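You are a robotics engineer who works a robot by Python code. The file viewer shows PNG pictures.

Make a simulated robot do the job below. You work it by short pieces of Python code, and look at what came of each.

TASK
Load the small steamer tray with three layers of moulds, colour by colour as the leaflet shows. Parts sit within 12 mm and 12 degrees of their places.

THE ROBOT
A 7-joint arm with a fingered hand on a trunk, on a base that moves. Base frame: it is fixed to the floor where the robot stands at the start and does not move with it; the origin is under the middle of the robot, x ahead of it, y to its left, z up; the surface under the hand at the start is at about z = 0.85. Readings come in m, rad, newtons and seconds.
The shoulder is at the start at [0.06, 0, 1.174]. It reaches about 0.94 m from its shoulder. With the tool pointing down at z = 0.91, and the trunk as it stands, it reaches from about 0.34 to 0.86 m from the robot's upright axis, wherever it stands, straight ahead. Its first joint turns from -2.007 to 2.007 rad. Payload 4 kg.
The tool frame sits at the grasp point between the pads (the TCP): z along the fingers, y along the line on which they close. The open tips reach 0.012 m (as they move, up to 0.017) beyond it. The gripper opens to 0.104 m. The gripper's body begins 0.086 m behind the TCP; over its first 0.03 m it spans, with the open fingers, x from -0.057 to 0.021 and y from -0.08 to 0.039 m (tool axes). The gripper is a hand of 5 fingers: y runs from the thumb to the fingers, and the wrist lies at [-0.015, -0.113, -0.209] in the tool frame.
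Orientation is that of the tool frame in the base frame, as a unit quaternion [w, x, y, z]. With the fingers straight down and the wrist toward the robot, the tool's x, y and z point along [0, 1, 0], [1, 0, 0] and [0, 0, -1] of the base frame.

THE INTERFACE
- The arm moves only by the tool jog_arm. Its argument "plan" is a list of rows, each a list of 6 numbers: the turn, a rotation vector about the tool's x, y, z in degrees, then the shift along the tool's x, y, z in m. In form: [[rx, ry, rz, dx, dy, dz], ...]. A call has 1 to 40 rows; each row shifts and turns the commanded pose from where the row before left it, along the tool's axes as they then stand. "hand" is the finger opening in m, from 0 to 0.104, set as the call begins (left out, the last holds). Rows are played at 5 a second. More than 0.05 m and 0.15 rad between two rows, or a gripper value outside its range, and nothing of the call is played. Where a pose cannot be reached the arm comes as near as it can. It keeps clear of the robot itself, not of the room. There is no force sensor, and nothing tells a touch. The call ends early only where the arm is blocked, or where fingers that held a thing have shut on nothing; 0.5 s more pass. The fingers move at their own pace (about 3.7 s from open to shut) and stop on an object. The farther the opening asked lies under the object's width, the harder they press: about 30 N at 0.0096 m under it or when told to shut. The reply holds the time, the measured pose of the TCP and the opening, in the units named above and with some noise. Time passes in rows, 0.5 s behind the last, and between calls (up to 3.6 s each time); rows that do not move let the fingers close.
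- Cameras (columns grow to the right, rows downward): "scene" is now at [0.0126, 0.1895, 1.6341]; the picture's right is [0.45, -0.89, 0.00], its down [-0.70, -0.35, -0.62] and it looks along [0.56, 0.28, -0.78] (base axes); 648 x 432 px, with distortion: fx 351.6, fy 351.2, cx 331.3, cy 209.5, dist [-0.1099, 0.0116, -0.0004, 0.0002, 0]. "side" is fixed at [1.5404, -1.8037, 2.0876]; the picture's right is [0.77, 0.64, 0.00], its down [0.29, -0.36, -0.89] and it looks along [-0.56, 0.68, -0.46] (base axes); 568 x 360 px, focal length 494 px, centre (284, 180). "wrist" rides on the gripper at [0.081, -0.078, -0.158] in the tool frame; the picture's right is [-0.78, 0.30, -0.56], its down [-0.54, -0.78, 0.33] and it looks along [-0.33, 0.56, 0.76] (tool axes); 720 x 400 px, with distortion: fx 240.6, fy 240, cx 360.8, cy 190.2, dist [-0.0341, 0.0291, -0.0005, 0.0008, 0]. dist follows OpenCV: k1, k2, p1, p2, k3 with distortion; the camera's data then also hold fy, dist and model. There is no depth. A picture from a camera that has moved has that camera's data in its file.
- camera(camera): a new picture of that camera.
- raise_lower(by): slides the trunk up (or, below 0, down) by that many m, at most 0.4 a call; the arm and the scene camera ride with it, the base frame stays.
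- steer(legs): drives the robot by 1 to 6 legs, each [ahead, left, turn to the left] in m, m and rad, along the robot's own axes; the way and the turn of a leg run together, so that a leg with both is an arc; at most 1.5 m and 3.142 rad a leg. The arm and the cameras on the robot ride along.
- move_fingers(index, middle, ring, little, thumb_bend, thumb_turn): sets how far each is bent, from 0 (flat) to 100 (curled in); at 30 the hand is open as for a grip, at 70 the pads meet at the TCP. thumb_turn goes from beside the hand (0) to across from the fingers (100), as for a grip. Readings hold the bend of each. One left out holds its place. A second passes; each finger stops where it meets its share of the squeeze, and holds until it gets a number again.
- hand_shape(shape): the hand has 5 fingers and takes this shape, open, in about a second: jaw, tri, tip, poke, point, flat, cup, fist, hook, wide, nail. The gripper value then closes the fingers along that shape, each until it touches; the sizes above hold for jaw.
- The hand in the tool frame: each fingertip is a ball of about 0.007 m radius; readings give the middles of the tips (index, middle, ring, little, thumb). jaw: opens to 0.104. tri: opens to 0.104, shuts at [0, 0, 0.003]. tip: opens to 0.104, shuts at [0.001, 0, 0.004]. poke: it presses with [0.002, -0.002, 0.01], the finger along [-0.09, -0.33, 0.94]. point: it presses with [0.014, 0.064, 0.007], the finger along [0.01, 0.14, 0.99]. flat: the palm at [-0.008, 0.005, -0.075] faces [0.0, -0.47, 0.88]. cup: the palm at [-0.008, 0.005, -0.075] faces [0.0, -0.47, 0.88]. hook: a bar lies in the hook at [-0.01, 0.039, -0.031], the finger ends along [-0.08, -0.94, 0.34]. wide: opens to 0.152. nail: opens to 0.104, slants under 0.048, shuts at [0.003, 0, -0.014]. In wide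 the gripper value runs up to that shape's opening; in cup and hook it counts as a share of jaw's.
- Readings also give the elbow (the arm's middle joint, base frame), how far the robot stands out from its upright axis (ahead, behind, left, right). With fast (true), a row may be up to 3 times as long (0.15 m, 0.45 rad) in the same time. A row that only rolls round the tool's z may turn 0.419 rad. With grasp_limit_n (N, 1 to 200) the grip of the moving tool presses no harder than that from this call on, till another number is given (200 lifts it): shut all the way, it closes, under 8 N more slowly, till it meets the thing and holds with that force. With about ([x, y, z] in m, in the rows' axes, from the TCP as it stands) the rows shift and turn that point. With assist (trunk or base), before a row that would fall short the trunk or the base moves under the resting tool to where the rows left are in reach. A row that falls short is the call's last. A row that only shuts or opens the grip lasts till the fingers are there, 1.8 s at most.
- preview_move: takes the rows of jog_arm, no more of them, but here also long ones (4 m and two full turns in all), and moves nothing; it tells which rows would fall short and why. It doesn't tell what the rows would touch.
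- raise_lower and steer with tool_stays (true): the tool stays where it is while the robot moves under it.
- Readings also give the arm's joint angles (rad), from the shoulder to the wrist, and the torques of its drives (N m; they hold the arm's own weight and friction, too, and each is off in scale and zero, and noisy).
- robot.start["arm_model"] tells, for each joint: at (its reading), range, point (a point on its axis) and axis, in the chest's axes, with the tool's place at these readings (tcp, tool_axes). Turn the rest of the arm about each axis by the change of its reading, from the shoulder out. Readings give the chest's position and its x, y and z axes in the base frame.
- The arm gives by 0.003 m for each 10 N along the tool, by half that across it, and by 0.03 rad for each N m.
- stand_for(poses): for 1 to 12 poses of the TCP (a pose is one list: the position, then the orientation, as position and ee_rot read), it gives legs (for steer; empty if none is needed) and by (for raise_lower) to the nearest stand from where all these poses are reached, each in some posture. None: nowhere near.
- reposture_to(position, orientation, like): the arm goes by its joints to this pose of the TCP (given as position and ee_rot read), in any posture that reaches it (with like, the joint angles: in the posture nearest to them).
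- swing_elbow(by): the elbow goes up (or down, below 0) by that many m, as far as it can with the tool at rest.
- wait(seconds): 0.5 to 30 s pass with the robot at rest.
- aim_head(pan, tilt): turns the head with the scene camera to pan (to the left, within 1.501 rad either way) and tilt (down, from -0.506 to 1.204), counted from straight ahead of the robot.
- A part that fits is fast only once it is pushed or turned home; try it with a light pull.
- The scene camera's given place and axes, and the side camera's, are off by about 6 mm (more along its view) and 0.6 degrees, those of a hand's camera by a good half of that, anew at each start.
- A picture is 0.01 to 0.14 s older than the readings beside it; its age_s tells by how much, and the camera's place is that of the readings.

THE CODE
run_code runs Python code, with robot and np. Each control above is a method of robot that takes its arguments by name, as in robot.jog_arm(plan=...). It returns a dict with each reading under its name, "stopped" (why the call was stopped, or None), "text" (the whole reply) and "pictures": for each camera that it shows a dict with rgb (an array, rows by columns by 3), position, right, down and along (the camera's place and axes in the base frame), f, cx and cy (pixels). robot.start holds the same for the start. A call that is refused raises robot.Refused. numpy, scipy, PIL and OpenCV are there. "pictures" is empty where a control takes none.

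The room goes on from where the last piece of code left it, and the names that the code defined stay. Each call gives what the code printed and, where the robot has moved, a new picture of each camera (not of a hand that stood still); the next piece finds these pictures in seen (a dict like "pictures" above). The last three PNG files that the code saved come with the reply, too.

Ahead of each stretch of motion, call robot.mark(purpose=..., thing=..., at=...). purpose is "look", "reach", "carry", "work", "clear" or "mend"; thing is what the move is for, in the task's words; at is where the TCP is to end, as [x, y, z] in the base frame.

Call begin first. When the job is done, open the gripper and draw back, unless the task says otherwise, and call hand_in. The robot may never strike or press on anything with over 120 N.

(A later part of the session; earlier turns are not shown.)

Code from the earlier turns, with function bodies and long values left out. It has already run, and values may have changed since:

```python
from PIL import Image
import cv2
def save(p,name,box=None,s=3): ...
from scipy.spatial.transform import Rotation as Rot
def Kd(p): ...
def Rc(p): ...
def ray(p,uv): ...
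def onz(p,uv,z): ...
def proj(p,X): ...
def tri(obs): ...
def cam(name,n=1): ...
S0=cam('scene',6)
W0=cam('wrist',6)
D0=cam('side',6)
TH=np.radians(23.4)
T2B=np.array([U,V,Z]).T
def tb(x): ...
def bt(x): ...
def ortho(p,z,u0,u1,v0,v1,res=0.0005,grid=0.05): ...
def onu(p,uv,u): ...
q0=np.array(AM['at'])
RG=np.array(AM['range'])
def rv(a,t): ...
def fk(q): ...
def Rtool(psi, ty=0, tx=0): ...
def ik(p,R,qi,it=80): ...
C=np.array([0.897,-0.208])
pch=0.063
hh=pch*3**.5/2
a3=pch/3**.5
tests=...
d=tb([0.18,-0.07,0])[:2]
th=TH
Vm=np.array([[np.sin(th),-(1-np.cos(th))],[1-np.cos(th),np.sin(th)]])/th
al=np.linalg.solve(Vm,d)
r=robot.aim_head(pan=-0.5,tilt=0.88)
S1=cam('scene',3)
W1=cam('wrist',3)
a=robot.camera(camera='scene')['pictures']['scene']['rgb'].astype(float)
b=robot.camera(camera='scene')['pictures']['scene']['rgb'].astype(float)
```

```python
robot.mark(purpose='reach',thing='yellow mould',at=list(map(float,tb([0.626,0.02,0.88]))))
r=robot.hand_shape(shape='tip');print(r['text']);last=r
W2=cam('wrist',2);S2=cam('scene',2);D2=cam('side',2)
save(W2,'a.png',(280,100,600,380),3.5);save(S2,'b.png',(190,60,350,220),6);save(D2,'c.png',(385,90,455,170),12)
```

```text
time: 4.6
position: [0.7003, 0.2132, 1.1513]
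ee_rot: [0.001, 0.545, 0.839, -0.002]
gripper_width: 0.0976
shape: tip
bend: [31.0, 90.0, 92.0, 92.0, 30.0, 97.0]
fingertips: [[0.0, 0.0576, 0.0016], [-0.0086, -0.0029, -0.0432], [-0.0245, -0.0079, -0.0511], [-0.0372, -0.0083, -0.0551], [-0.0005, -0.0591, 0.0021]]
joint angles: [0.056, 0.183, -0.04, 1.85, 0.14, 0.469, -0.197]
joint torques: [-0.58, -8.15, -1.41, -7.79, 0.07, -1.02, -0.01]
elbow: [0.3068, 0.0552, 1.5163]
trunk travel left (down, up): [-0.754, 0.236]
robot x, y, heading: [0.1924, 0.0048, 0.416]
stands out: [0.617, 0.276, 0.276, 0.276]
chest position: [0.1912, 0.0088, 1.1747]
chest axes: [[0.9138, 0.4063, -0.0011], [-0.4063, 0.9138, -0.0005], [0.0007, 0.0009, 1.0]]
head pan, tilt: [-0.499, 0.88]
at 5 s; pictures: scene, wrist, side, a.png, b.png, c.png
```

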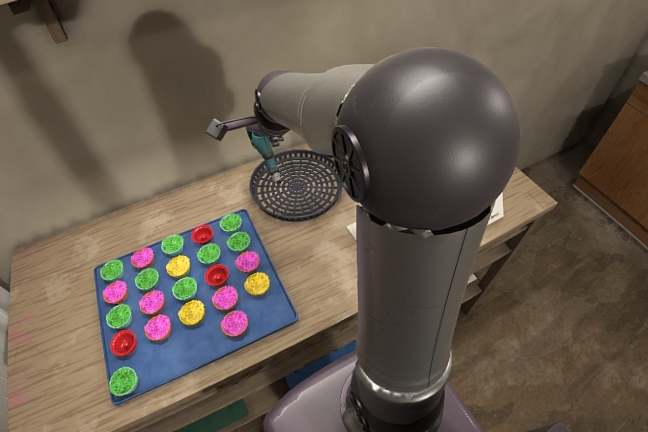

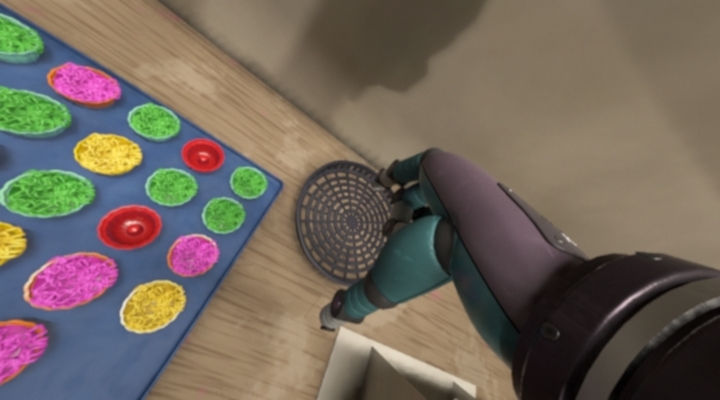

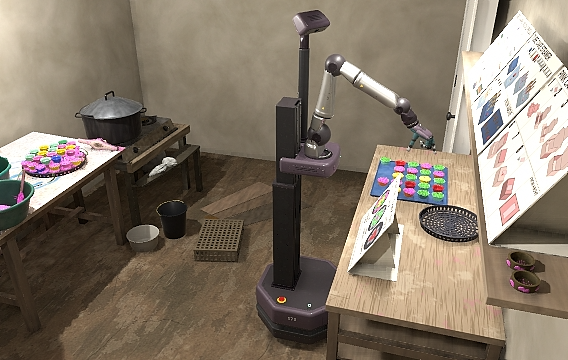

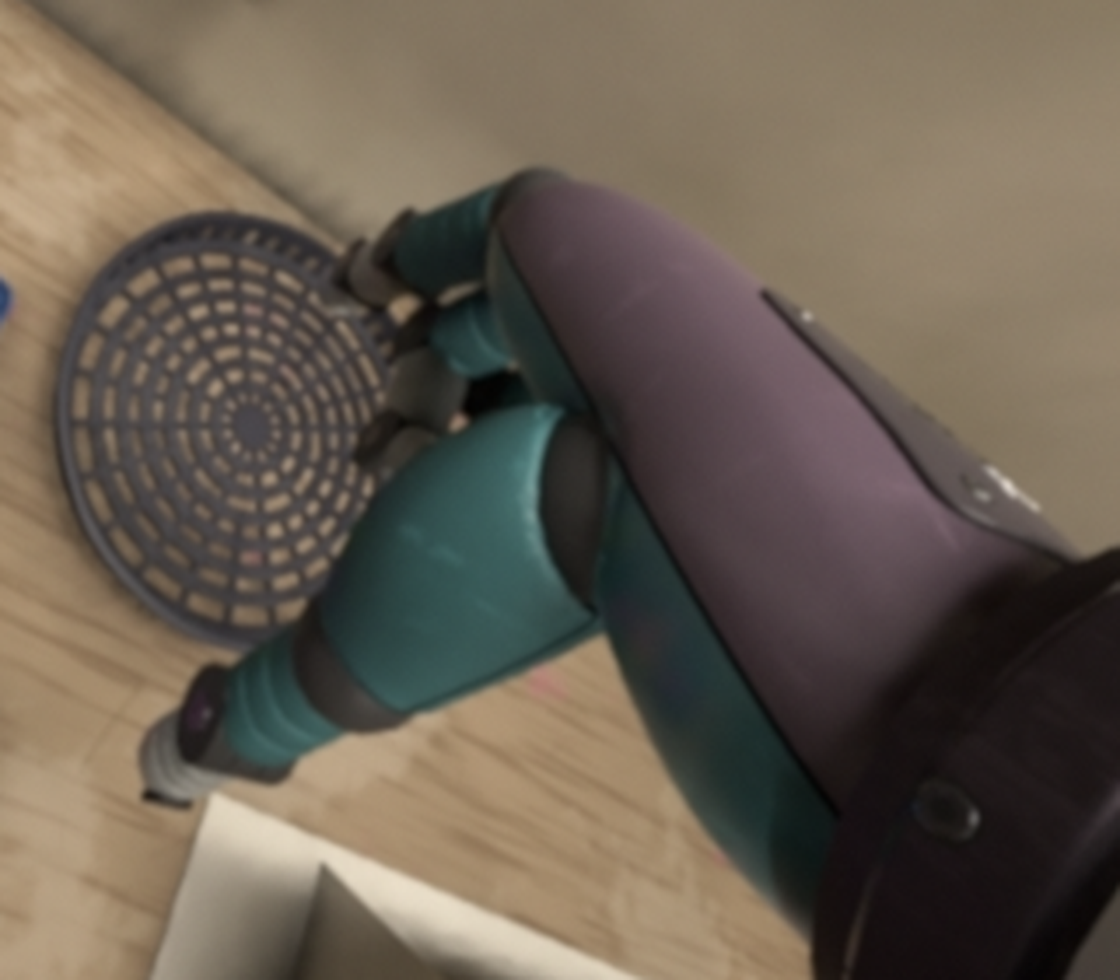

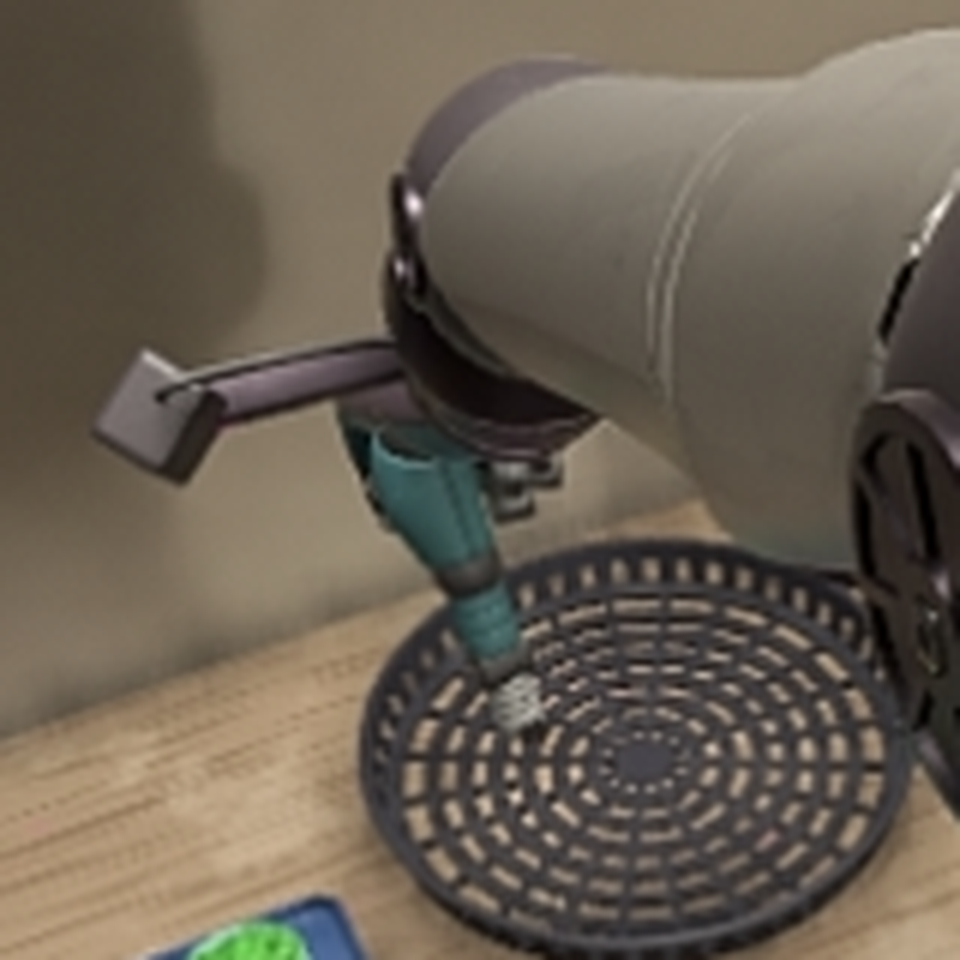

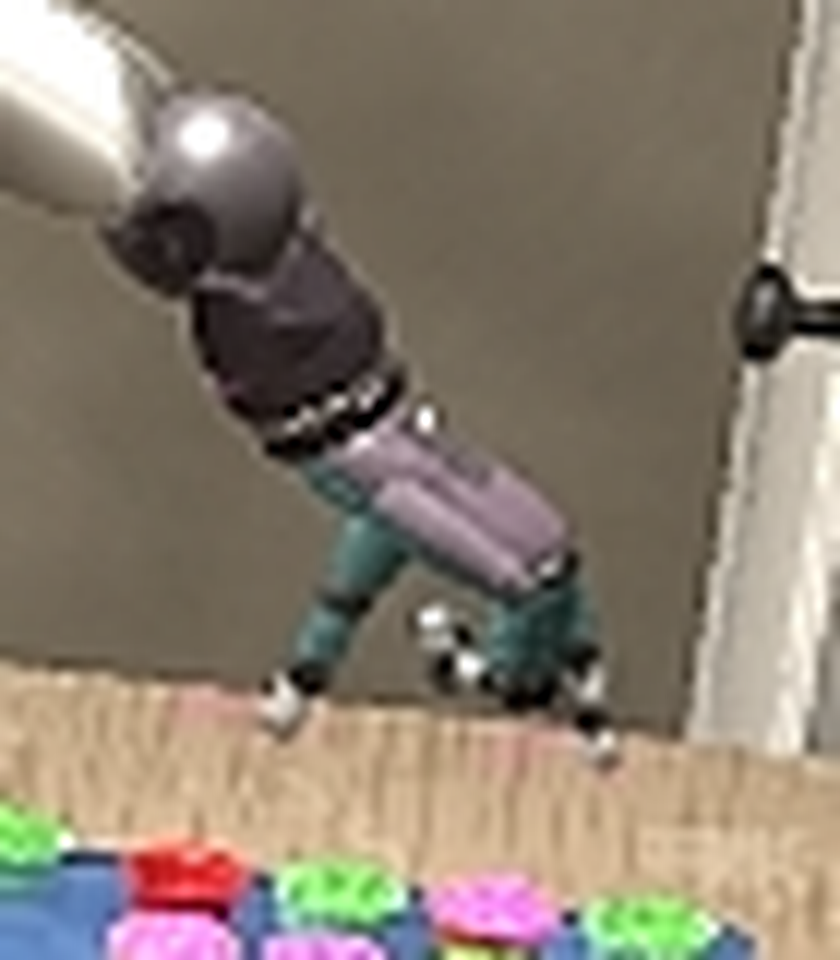

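```python
from scipy.spatial.transform import Slerp
def Rq(q): return Rot.from_quat([q[1],q[2],q[3],q[0]]).as_matrix()
def pose(r): return bt(r['position']),T2B.T@Rq(r['ee_rot'])
def chest(r): return bt(r['chest position']),T2B.T@np.array(r['chest axes']).T
def ikT(p,R,qi=None,r=None):
    r=r or last;cp,cR=chest(r)
    q,e,pts=ik(cR.T@(np.array(p)-cp),cR.T@R,r['joint angles'] if qi is None else qi)
    return q,e,pts@cR.T+cp
cmd=[np.array([0.7275,-0.0829,1.1528]),pose(last)[1]]
print(pose(last))
im=S2['rgb'].copy()
for uv,ps,col in [((0.626,0.02),-40,(255,0,0)),((0.626,0.182),-40,(0,255,0))]:
    q,e,pts=ikT(np.r_[uv,0.95],Rtool(ps));print(q,e)
    for a,b in [(1,3),(3,5)]:
        for t in np.linspace(0,1,5):
            X=tb(pts[a]*(1-t)+pts[b]*t);c=proj(S2,X)[0];dd=(X-S2['position'])@S2['along']
            cv2.circle(im,tuple(int(x) for x in c),int(351*0.05/dd),col,1)
L=proj(S2,tb([[0.498,-0.267,0.858],[0.652,-0.27,1.11],[0.652,-0.72,1.11],[0.498,-0.72,0.858]]))
cv2.polylines(im,[L.astype(np.int32)],True,(255,255,0),1);save(im,'a.png',None,2)
print(bt(onz(D0,[(348,271.5)],0.853)))
```

```text
(array([ 0.7274, -0.0825,  1.1513]), array([[-0.0102,  0.9999, -0.0022],
       [ 0.9999,  0.0102, -0.0039],
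       [-0.0039, -0.0023, -1.    ]]))
[-0.4634  0.5356 -0.0002  2.1656 -1.3424  0.6054  2.3799] 2.785903116360712e-16
[-0.808   0.6927 -0.0001  1.8294 -0.9419  0.8374  2.2462] 1.9884586795938333e-16
[[ 0.5033 -0.6788  0.853 ]]
at 5 s; pictures: a.png
```

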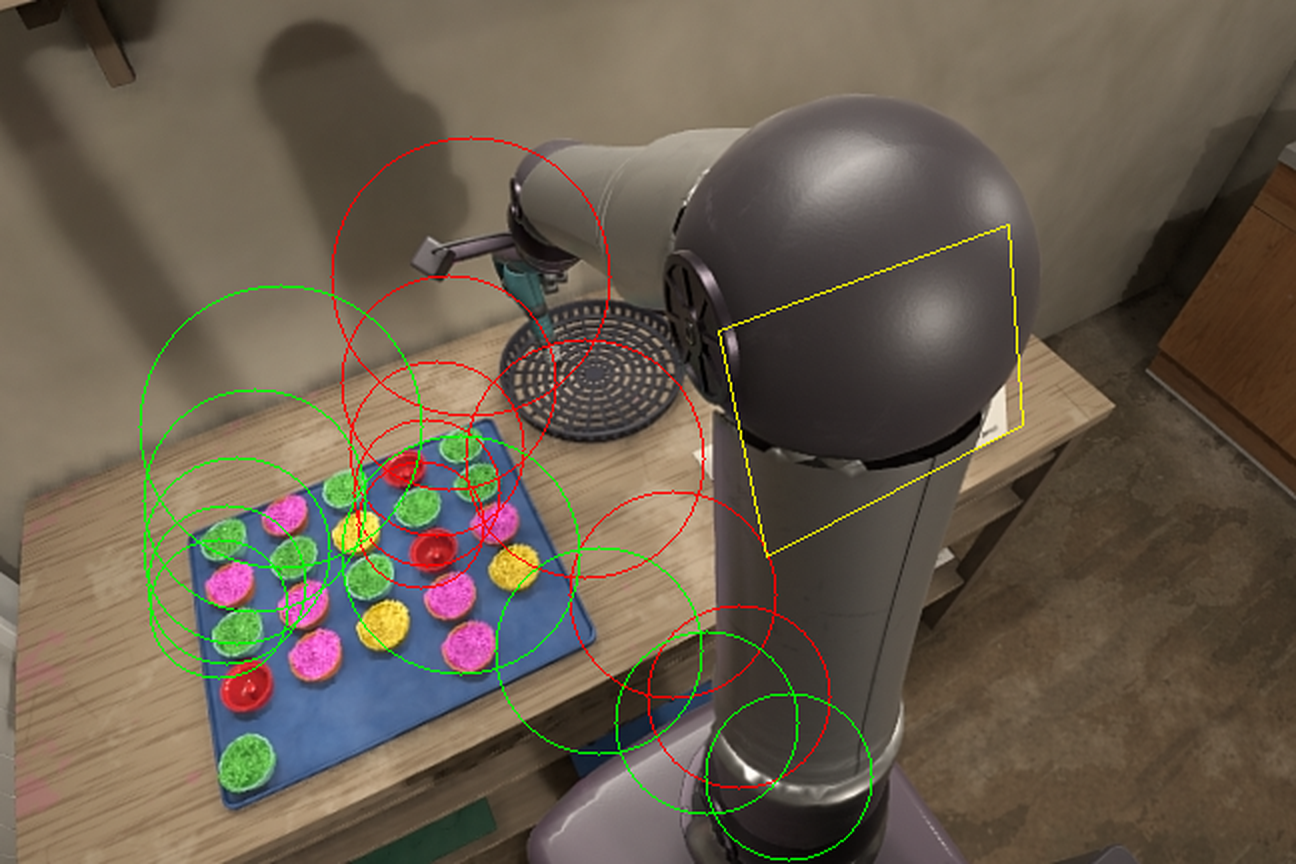

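```python
def curve(pts,rad=0.03):
    pts=[np.array(p,float) for p in pts];out=[pts[0]]
    rads=rad if hasattr(rad,'__len__') else [rad]*(len(pts)-2)
    for i in range(1,len(pts)-1):
        a,b,c=pts[i-1],pts[i],pts[i+1];la=np.linalg.norm(a-b);lc=np.linalg.norm(c-b)
        rr=rads[i-1];ra,rc=(rr if hasattr(rr,'__len__') else (rr,rr))
        s=b+(a-b)/la*min(ra,la*(1 if i==1 else .5));e=b+(c-b)/lc*min(rc,lc*(1 if i==len(pts)-2 else .5))
        for t in np.linspace(0,1,15): out.append((1-t)**2*s+2*t*(1-t)*b+t*t*e)
    out.append(pts[-1]);out=np.array(out)
    s=np.r_[0,np.cumsum(np.linalg.norm(np.diff(out,axis=0),axis=1)+1e-9)]
    ss=np.linspace(0,s[-1],600)
    return ss,np.array([np.interp(ss,s,out[:,k]) for k in range(3)]).T
def mkpath(way,R1=None,rad=0.03,v0=0.012,v1=0.008,vmax=0.045,acc=0.008,rs=0.0,re=0.0,wmax=0.135,start=None):
    p0,Ra=start or cmd;R1=Ra if R1 is None else R1
    s,X=curve([p0]+list(way),rad);Lh=s[-1]
    ang=np.linalg.norm(Rot.from_matrix(Ra.T@R1).as_rotvec())
    f=np.clip((s-rs)/max(Lh-rs-re,1e-6),0,1)
    w=np.clip(np.minimum(f,1-f)/0.12,0,1);f=np.cumsum(w);f=(f-f[0])/max(f[-1]-f[0],1e-9)
    v=np.minimum(vmax,np.minimum(np.sqrt(v0**2+2*acc*s),np.sqrt(v1**2+2*acc*0.6*(Lh-s))))
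    dt=np.maximum(np.diff(s)/v[1:],np.diff(f)*ang/wmax);t=np.r_[0,np.cumsum(dt)]
    n=max(1,int(np.ceil(t[-1])));tt=np.linspace(0,t[-1],n+1)[1:]
    sl=Slerp([0,1],Rot.from_matrix([Ra,R1]))
    return [(np.array([np.interp(x,t,X[:,k]) for k in range(3)]),sl(min(1,np.interp(x,t,f))).as_matrix()) for x in tt]
def torows(path,start=None):
    p,R=start or cmd;rows=[]
    for p1,R1 in path:
        rows.append([float(x) for x in np.r_[np.degrees(Rot.from_matrix(R.T@R1).as_rotvec()),R.T@(p1-p)]]);p,R=p1,R1
    return rows
LEAF=np.array([[0.498+0.154*t,v,0.858+0.252*t] for t in np.linspace(0,1,15) for v in np.linspace(-0.265,-0.68,15)])
def segd(Pn,a,b):
    t=np.clip((Pn-a)@(b-a)/((b-a)@(b-a)),0,1);return np.linalg.norm(a+t[:,None]*(b-a)-Pn,axis=1).min()
def check(path,qi=None,verbose=True):
    q=np.array(last['joint angles'] if qi is None else qi);Q=[q];E=[];Lf=[]
    for p,R in path:
        q,e,pts=ikT(p,R,q);Q.append(q);E.append(e)
        Lf.append(min(segd(LEAF,pts[3],pts[5])-0.05,segd(LEAF,pts[5],p)-0.06,segd(LEAF,p+R@[0,-.05,0],p+R@[0,.05,0])-0.03))
    Q=np.array(Q)
    if verbose: print('rows',len(path),'ikerr %.4f'%max(E),'leaf clear %.3f'%min(Lf),'min|q6| %.2f'%np.abs(Q[:,5]).min(),'max dq %.2f'%np.abs(np.diff(Q,axis=0)).max(),'qend',np.round(q,2))
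    return Q,max(E),min(Lf)
LOG=[]
def run(path,hand=None,**kw):
    global last,cmd
    rows=torows(path)
    if hand is not None: kw['hand']=hand
    r=robot.jog_arm(plan=rows,**kw);last=r
    cmd=[path[-1][0].copy(),path[-1][1].copy()]
    p,R=pose(r);LOG.append((cmd[0],cmd[1],p,R,r['joint angles']))
    print('t',r['time'],'stopped',r['stopped'],'pos',p,'err mm',np.round((p-cmd[0])*1000,1),'deg',np.round(np.degrees(Rot.from_matrix(R@cmd[1].T).as_rotvec()),2),'w',r['gripper_width'],'tips',r['fingertips'][0],r['fingertips'][4],'q',r['joint angles'],'chest z',r['chest position'][2])
    return r
path=mkpath([[0.626,0.02,1.03],[0.626,0.02,0.935]],Rtool(-40),rad=0.07,re=0.03)
check(path);print(robot.preview_move(plan=torows(path))['text'])
r=run(path,hand=0.08);print(r['text'])
```

```text
rows 11 ikerr 0.0000 leaf clear 0.144 min|q6| 0.36 max dq 0.56 qend [-0.46  0.58 -0.    2.16 -1.41  0.6   2.46]
every row is in reach
fingertips at the last pose, as now bent (base frame): [[0.622, 0.25, 0.933], [0.56, 0.259, 0.982], [0.552, 0.245, 0.99], [0.547, 0.235, 0.996], [0.509, 0.284, 0.934]]
t 10.5 stopped None pos [0.6247 0.0207 0.9342] err mm [-1.3  0.7 -0.8] deg [ 0.09  0.14 -0.07] w 0.0767 tips [-0.0003, 0.0475, 0.0046] [0.0004, -0.0481, 0.0028] q [-0.995, 0.677, -0.606, 2.169, -0.979, 0.291, 2.182] chest z 1.174
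time: 10.5
position: [0.5651, 0.2671, 0.9342]
ee_rot: [-0.001, 0.802, 0.597, -0.001]
gripper_width: 0.0767
shape: tip
bend: [39.0, 93.0, 95.0, 96.0, 40.0, 99.0]
fingertips: [[-0.0003, 0.0475, 0.0046], [-0.0084, -0.0038, -0.0471], [-0.0254, -0.0069, -0.0553], [-0.0375, -0.0068, -0.0624], [0.0004, -0.0481, 0.0028]]
joint angles: [-0.995, 0.677, -0.606, 2.169, -0.979, 0.291, 2.182]
joint torques: [-0.99, -9.61, -3.61, -2.75, -0.27, 0.55, 0.06]
elbow: [0.2807, 0.2496, 1.4475]
joints allow a turn about the tool's z of: [2.967, -0.175]
trunk travel left (down, up): [-0.754, 0.236]
robot x, y, heading: [0.1925, 0.0048, 0.416]
stands out: [0.5, 0.276, 0.276, 0.276]
chest position: [0.191, 0.009, 1.174]
chest axes: [[0.9138, 0.4063, -0.001], [-0.4063, 0.9138, -0.0014], [0.0003, 0.0017, 1.0]]
head pan, tilt: [-0.499, 0.88]
at 10 s; pictures: scene, wrist, side
```

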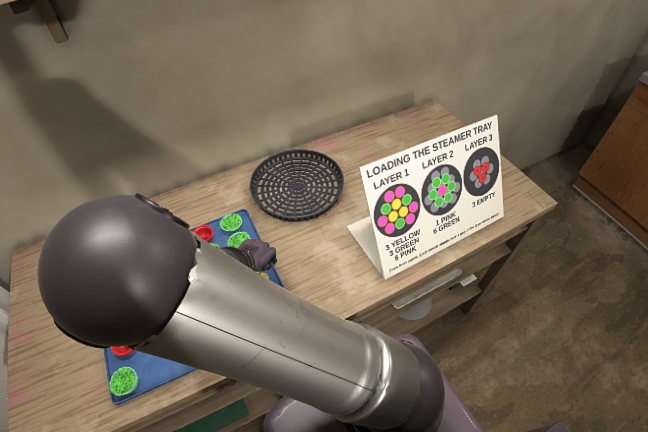

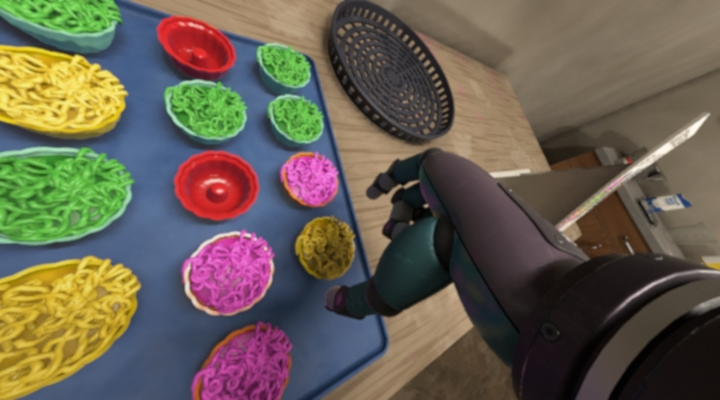

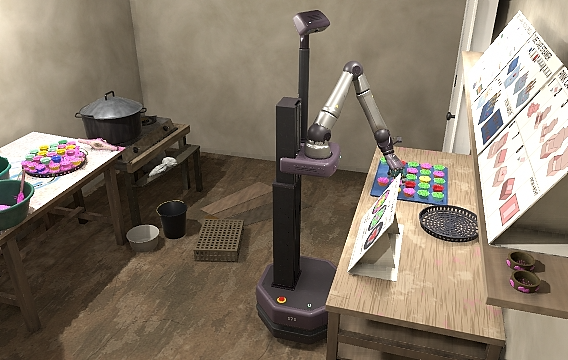

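```python
S3=cam('scene',12);W3=cam('wrist',3);D3=cam('side',4)
save(S3,'a.png',(350,105,515,285),6)
src=np.float32([[360.3,166.3],[497.3,114.3],[503.3,217.5],[385.5,279.0]])
dst=np.float32([[0,0],[1400,0],[1400,990],[0,990]])
H=cv2.getPerspectiveTransform(src,dst)
im=cv2.warpPerspective(S3['rgb'],H,(1420,1010),flags=cv2.INTER_LANCZOS4)
Image.fromarray(im).save('b.png');LEAFIM=im
save(W3,'c.png',(140,0,460,400),3)
```

```text
at 10 s; pictures: a.png, b.png, c.png
```

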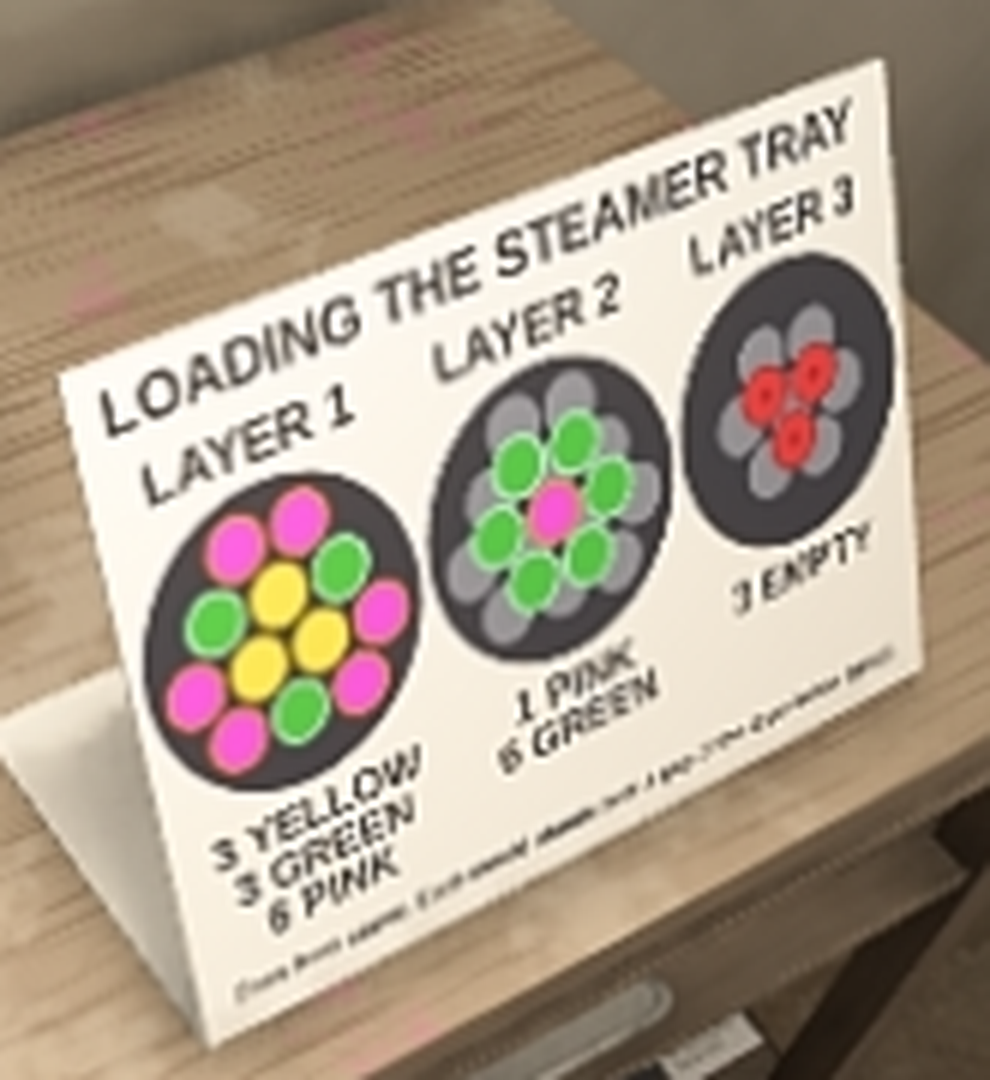

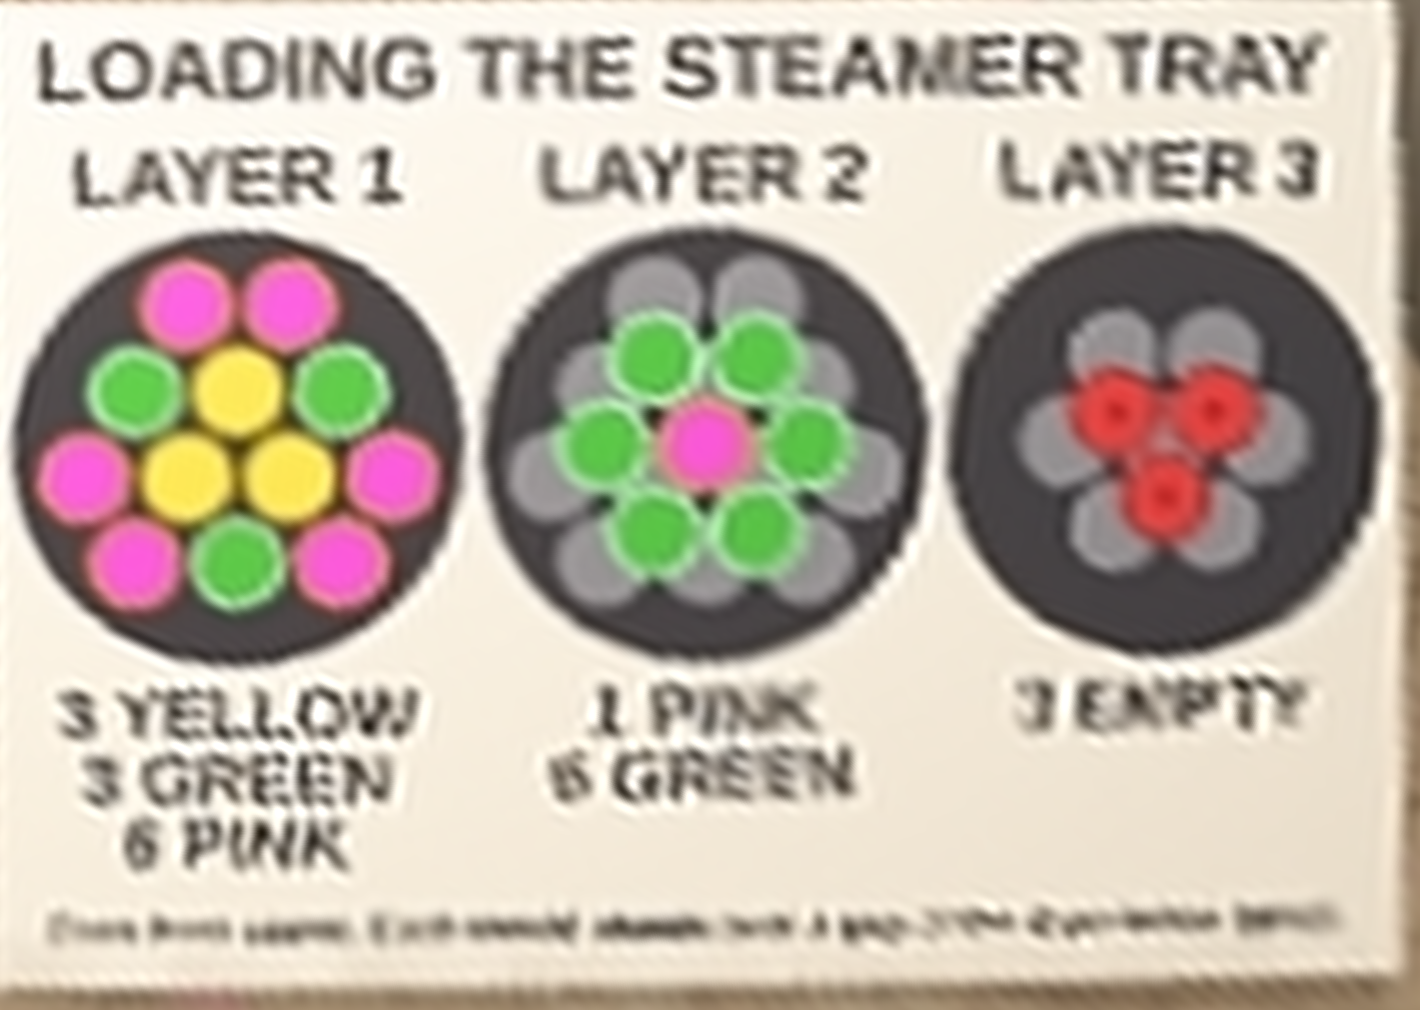

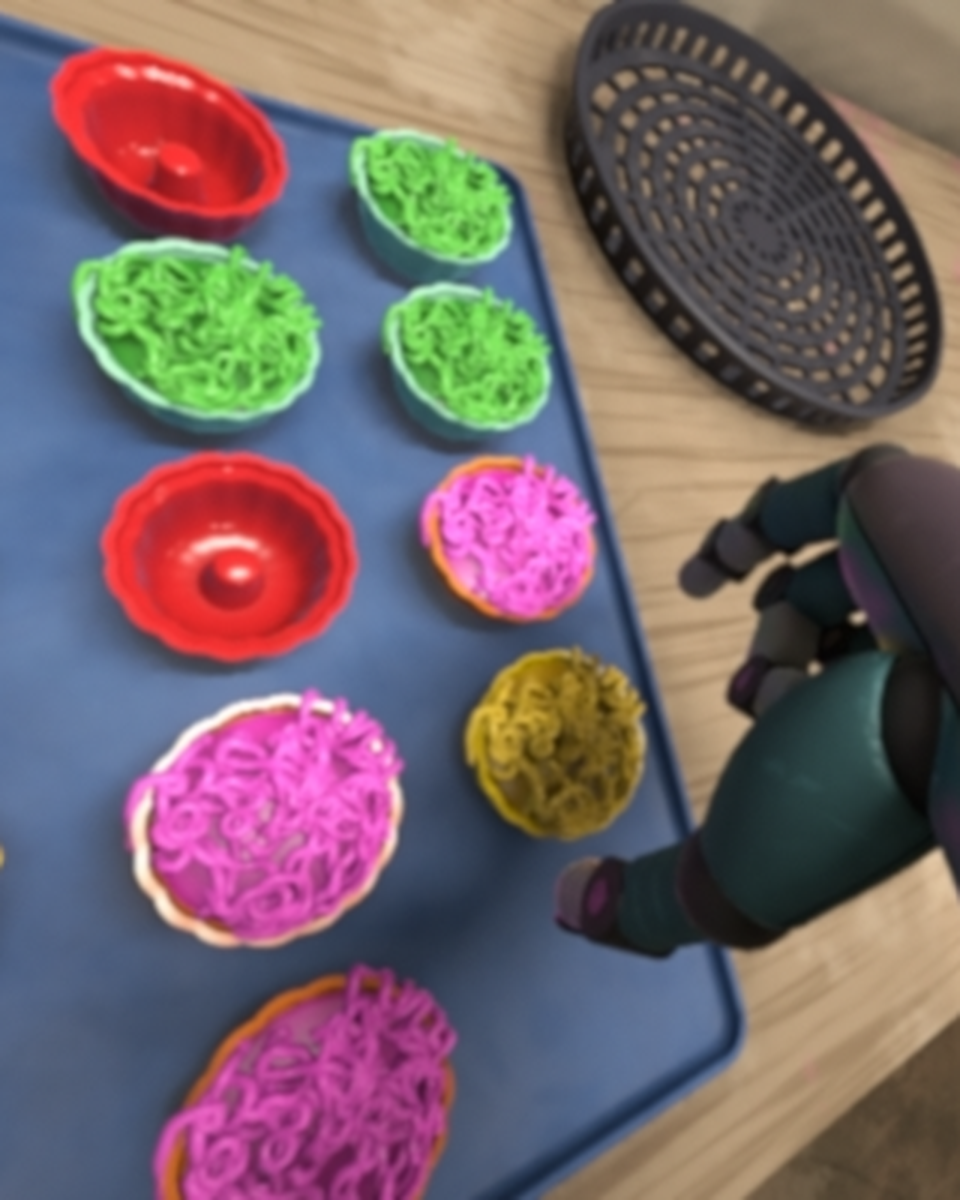

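```python
from scipy.optimize import least_squares
from scipy.ndimage import map_coordinates
cols=['GRGPG','GGYGP','PRGPG','YPYPR']
CUP={}
for i,row in enumerate(cols):
    for j,c in enumerate(row): CUP[f'{c}{i}{j}']=np.array([0.835-0.07*i,0.02+0.081*j])
CUP['P41']=np.array([0.555,0.101]);CUP['G44']=np.array([0.537,0.359]);CUP['G02']+=[0.005,0]
CAL={'w':np.zeros(6),'s':np.zeros(6)}
def corr(p,d):
    q=dict(p);R=Rc(p);u,_,vt=np.linalg.svd(R);R=u@vt
    q['position']=p['position']+R.T@d[:3];R2=Rot.from_rotvec(d[3:]).as_matrix()@R
    q['right'],q['down'],q['along']=R2;return q
def samp(p,uv): return np.stack([map_coordinates(p['rgb'][:,:,k].astype(float),[uv[:,1],uv[:,0]],order=1,cval=np.nan) for k in range(3)],1)
def rimpts(p,c,z,R=0.03):
    out=[];o=bt(p['position'])
    rs=np.linspace(R-0.009,R+0.009,37)
    for a in np.linspace(0,2*np.pi,48,endpoint=False):
        n=np.array([np.cos(a),np.sin(a)])
        if ((o[:2]-c-R*n)@n)/(o[2]-z)>0.3: continue
        X=tb(np.c_[c+rs[:,None]*n,np.full(len(rs),z)])
        if ((X-p['position'])@p['along']).min()<0.03: continue
        uv=proj(p,X);col=samp(p,uv)
        if np.isnan(col).any(): continue
        bl=(col[:,2]>col[:,0]+12)&(col[:,2]>col[:,1]+8)
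        idx=[i for i in range(5,len(rs)-5) if bl[i:i+5].all()]
        if not idx or bl[:3].any(): continue
        i=idx[0];ppm=np.linalg.norm(uv[1]-uv[0]);k=int(np.clip(1.8/ppm,2,9))
        lo,hi=max(0,i-k-1),min(len(rs)-1,i+k)
        if not bl[hi]: continue
        dv=col[lo]-col[hi];t=(col[lo:hi+1]-col[hi])@dv/(dv@dv)
        j=np.where(t>0.5)[0][-1];f=lo+j+(t[j]-0.5)/(t[j]-t[j+1])
        out.append([np.interp(f,np.arange(len(rs)),uv[:,0]),np.interp(f,np.arange(len(rs)),uv[:,1])])
    return np.array(out)
VIEWS=[('s',S0,list(CUP)),('w',W0,list(CUP)),('s',S1,list(CUP)),('w',W1,list(CUP)),('w',W3,list(CUP))]
ZR=0.883;RR=0.03
def BA(VIEWS,iters=2):
    global ZR,RR
    names=list(CUP);per=np.zeros((len(VIEWS),6))
    for it in range(iters):
        obs=[]
        for vi,(k,p,ns) in enumerate(VIEWS):
            pc=corr(p,CAL[k]+per[vi]);uvs=[];ids=[]
            for n in ns:
                uv=rimpts(pc,CUP[n],ZR,RR)
                if len(uv)>=10: uvs.append(uv);ids+=[names.index(n)]*len(uv)
            if not ids: continue
            uv=np.concatenate(uvs);obs.append((vi,ray(p,uv)@np.linalg.inv(Rc(p)),np.array(ids)))
        def res(x,split=False):
            cal={'w':x[:6],'s':x[6:12]};z=x[12];R={'w':x[13],'s':x[14]};cs=x[15:15+2*len(names)].reshape(-1,2);pv=x[15+2*len(names):].reshape(-1,6)
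            out=[]
            for vi,dc,ids in obs:
                k,p,_=VIEWS[vi];pc=corr(p,cal[k]+pv[vi]);v=bt(dc@Rc(pc));o=bt(pc['position'])
                X=o+v*((z-o[2])/v[:,2])[:,None]
                out.append((np.linalg.norm(X[:,:2]-cs[ids],axis=1)-R[k])/0.001)
            if split: return out
            e=np.concatenate(out);e=np.sign(e)*np.sqrt(np.log1p((e/0.7)**2))*0.7
            return np.r_[e,x[:6]/[.002,.002,.003,.004,.004,.004],x[6:12]/[.004,.004,.007,.007,.007,.007],(pv/[.0006,.0006,.0006,.0015,.0015,.0015]).ravel(),(cs-c0).ravel()/0.05]
        c0=np.array([CUP[n] for n in names])
        x0=np.r_[CAL['w'],CAL['s'],ZR,RR,RR,c0.ravel(),per.ravel()]
        s=least_squares(res,x0,x_scale=0.001,max_nfev=30);x=s.x
        CAL['w'],CAL['s'],ZR,RR=x[:6],x[6:12],x[12],x[13]
        for i,n in enumerate(names): CUP[n]=x[15+2*i:17+2*i]
        per=x[15+2*len(names):].reshape(-1,6)
    sd=np.sqrt(np.diag(np.linalg.inv(s.jac.T@s.jac)))
    print('cal',CAL,'z',ZR,'R',x[13:15],'sd',sd[:17]);print([round(float(np.median(np.abs(e))),2) for e in res(x,True)]);print(per)
BA(VIEWS,3)
print({k:np.round(v,4).tolist() for k,v in CUP.items()})
def tips(r):
    p,R=pose(r);return p+np.array(r['fingertips'])@R.T
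def overlay(p,k,circles=(),points=(),box=None,s=3,name='a.png',balls=()):
    pc=corr(p,CAL[k]) if k in CAL else p;box=box or (0,0,p['rgb'].shape[1],p['rgb'].shape[0])
    im=np.array(Image.fromarray(p['rgb']).crop(box).resize((int((box[2]-box[0])*s),int((box[3]-box[1])*s)),Image.LANCZOS))
    f=lambda X:((proj(pc,tb(X))+0.5-box[:2])*s-0.5)
    a=np.linspace(0,2*np.pi,40)
    for c,R in circles:
        for x in f(np.array(c)+R*np.c_[np.cos(a),np.sin(a),0*a]):
            if np.abs(x).max()<1e4: cv2.circle(im,(int(round(x[0])),int(round(x[1]))),1,(255,255,255),-1)
    for X in points:
        x=f(X)[0];cv2.drawMarker(im,(int(x[0]),int(x[1])),(0,255,255),cv2.MARKER_CROSS,10,1)
    for X in balls:
        d=X-bt(pc['position']);d/=np.linalg.norm(d);e1=np.cross(d,[1,0,0]);e1/=np.linalg.norm(e1);e2=np.cross(d,e1)
        cv2.polylines(im,[np.round(f(X+0.007*(np.outer(np.cos(a),e1)+np.outer(np.sin(a),e2)))).astype(np.int32)],True,(0,255,255),1)
    Image.fromarray(im).save(name)
overlay(W3,'w',[(np.r_[c,ZR],RR) for c in CUP.values()]+[(np.r_[c,0.855],0.02) for c in CUP.values()],box=(140,0,460,400),s=3.5,balls=tips(last)[[0,4]])
```

```text
cal {'w': array([-0.0012, -0.0012,  0.0017,  0.0039,  0.0069,  0.0034]), 's': array([ 0.0006, -0.0045, -0.0025,  0.0046,  0.0052, -0.008 ])} z 0.8821319908385096 R [0.0307 0.0306] sd [0.0015 0.0013 0.0021 0.0022 0.002  0.002  0.0016 0.0023 0.0027 0.0022 0.002  0.0023 0.0025 0.0001 0.0001 0.0015 0.0014]
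[0.5, 0.51, 0.4, 0.34, 0.6]
[[ 0.0001 -0.0002 -0.     -0.0001 -0.0006  0.0002]
 [-0.0003  0.0004  0.0004  0.0006  0.      0.0015]
 [-0.0001  0.0001 -0.      0.0003  0.0008 -0.0006]
 [-0.0001 -0.0002 -0.0005  0.0001  0.0008 -0.0011]
 [ 0.0003 -0.0002  0.0002 -0.0002  0.0002  0.0001]]
{'G00': [0.8353, 0.0222], 'R01': [0.8352, 0.1041], 'G02': [0.8412, 0.1846], 'P03': [0.837, 0.2677], 'G04': [0.8375, 0.3494], 'G10': [0.765, 0.0226], 'G11': [0.7656, 0.1041], 'Y12': [0.7664, 0.1862], 'G13': [0.7667, 0.2675], 'P14': [0.7675, 0.3497], 'P20': [0.6948, 0.023], 'R21': [0.695, 0.1048], 'G22': [0.6961, 0.1863], 'P23': [0.6966, 0.2681], 'G24': [0.6969, 0.3498], 'Y30': [0.625, 0.0232], 'P31': [0.6255, 0.105], 'Y32': [0.6264, 0.1867], 'P33': [0.6263, 0.2683], 'R34': [0.6264, 0.3505], 'P41': [0.5557, 0.1053], 'G44': [0.5396, 0.3656]}
at 10 s; pictures: a.png
```

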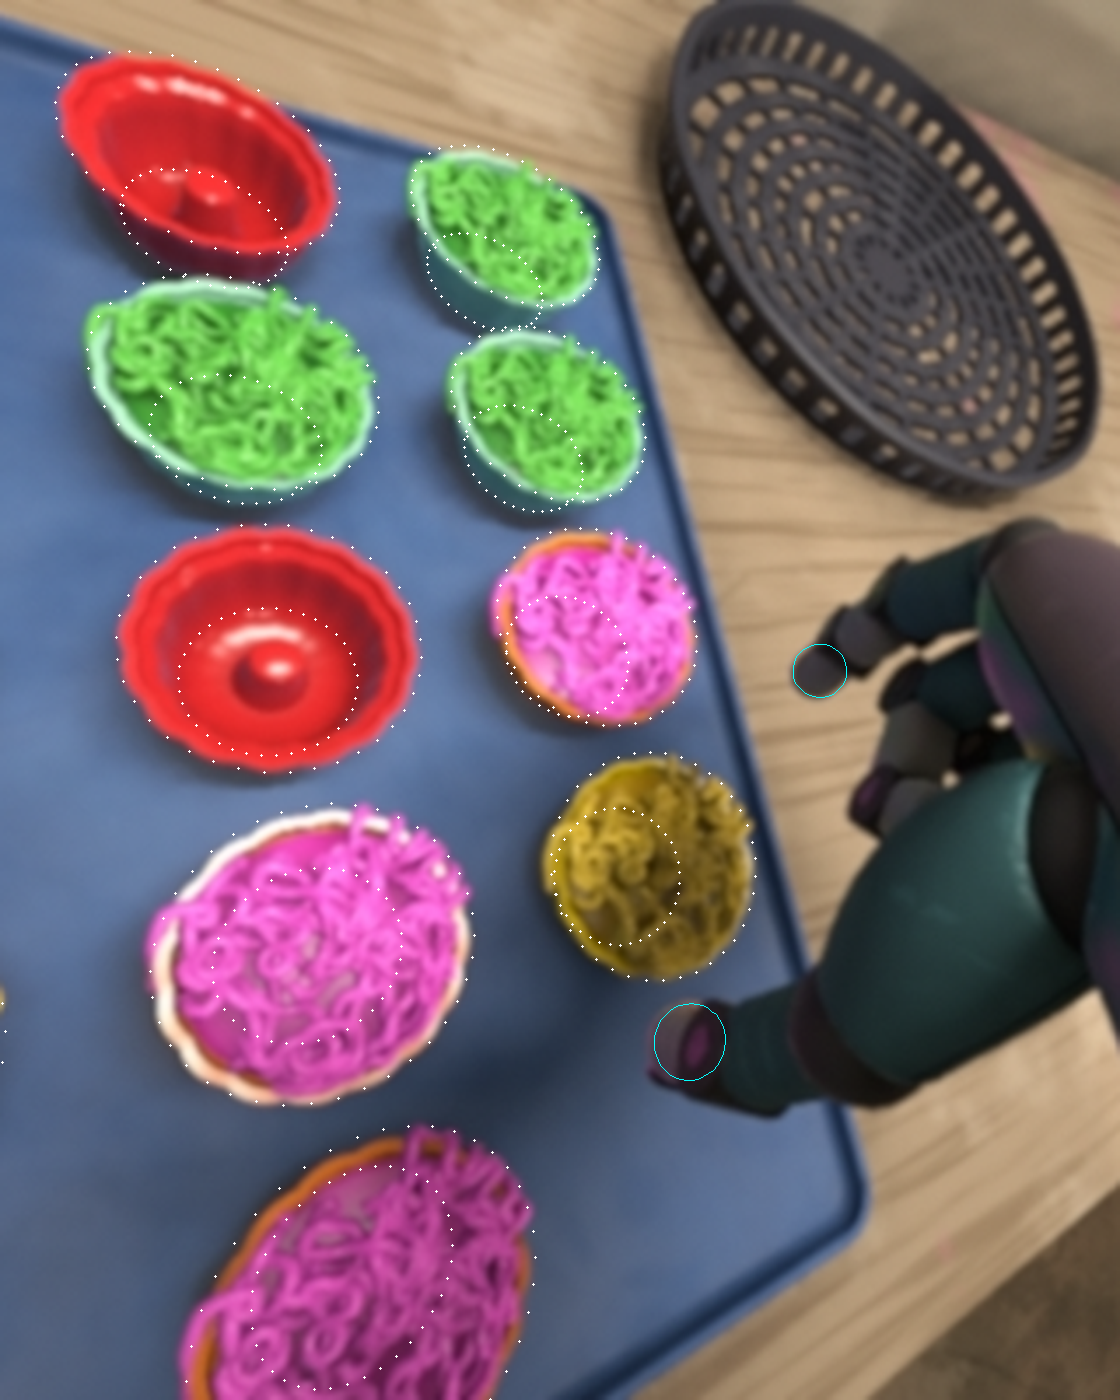

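```python
def orthoc(p,k,z,c,half=0.16,res=0.0006,circ=(),col=(0,255,255)):
    im=ortho(corr(p,CAL[k]),z,c[0]-half,c[0]+half,c[1]-half,c[1]+half,res,grid=0)
    n=int(round(2*half/res))-1;im=np.ascontiguousarray(im[:n,:n])
    for cc,R in circ:
        for a in np.linspace(0,2*np.pi,max(8,int(R*900)),endpoint=False):
            x=cc[:2]+R*np.array([np.cos(a),np.sin(a)])
            cv2.circle(im,(int(round((c[1]+half-x[1])/res)),int(round((c[0]+half-x[0])/res))),1,col,-1)
    return im
C=np.array([0.899,-0.206])
vs=[(S3,'s'),(W0,'w'),(W1,'w'),(W3,'w')]
ims=[orthoc(p,k,0.854,C,circ=[(C,0.0),(C,0.012),(C,0.125)],res=0.0005) for p,k in vs]
Image.fromarray(np.vstack([np.hstack(ims[:2]),np.hstack(ims[2:])])).save('a.png')
ims=[orthoc(p,k,0.88,C,circ=[(C,0.0),(C,0.14)],res=0.0005) for p,k in vs]
Image.fromarray(np.vstack([np.hstack(ims[:2]),np.hstack(ims[2:])])).save('b.png')
```

```text
at 10 s; pictures: a.png, b.png
```

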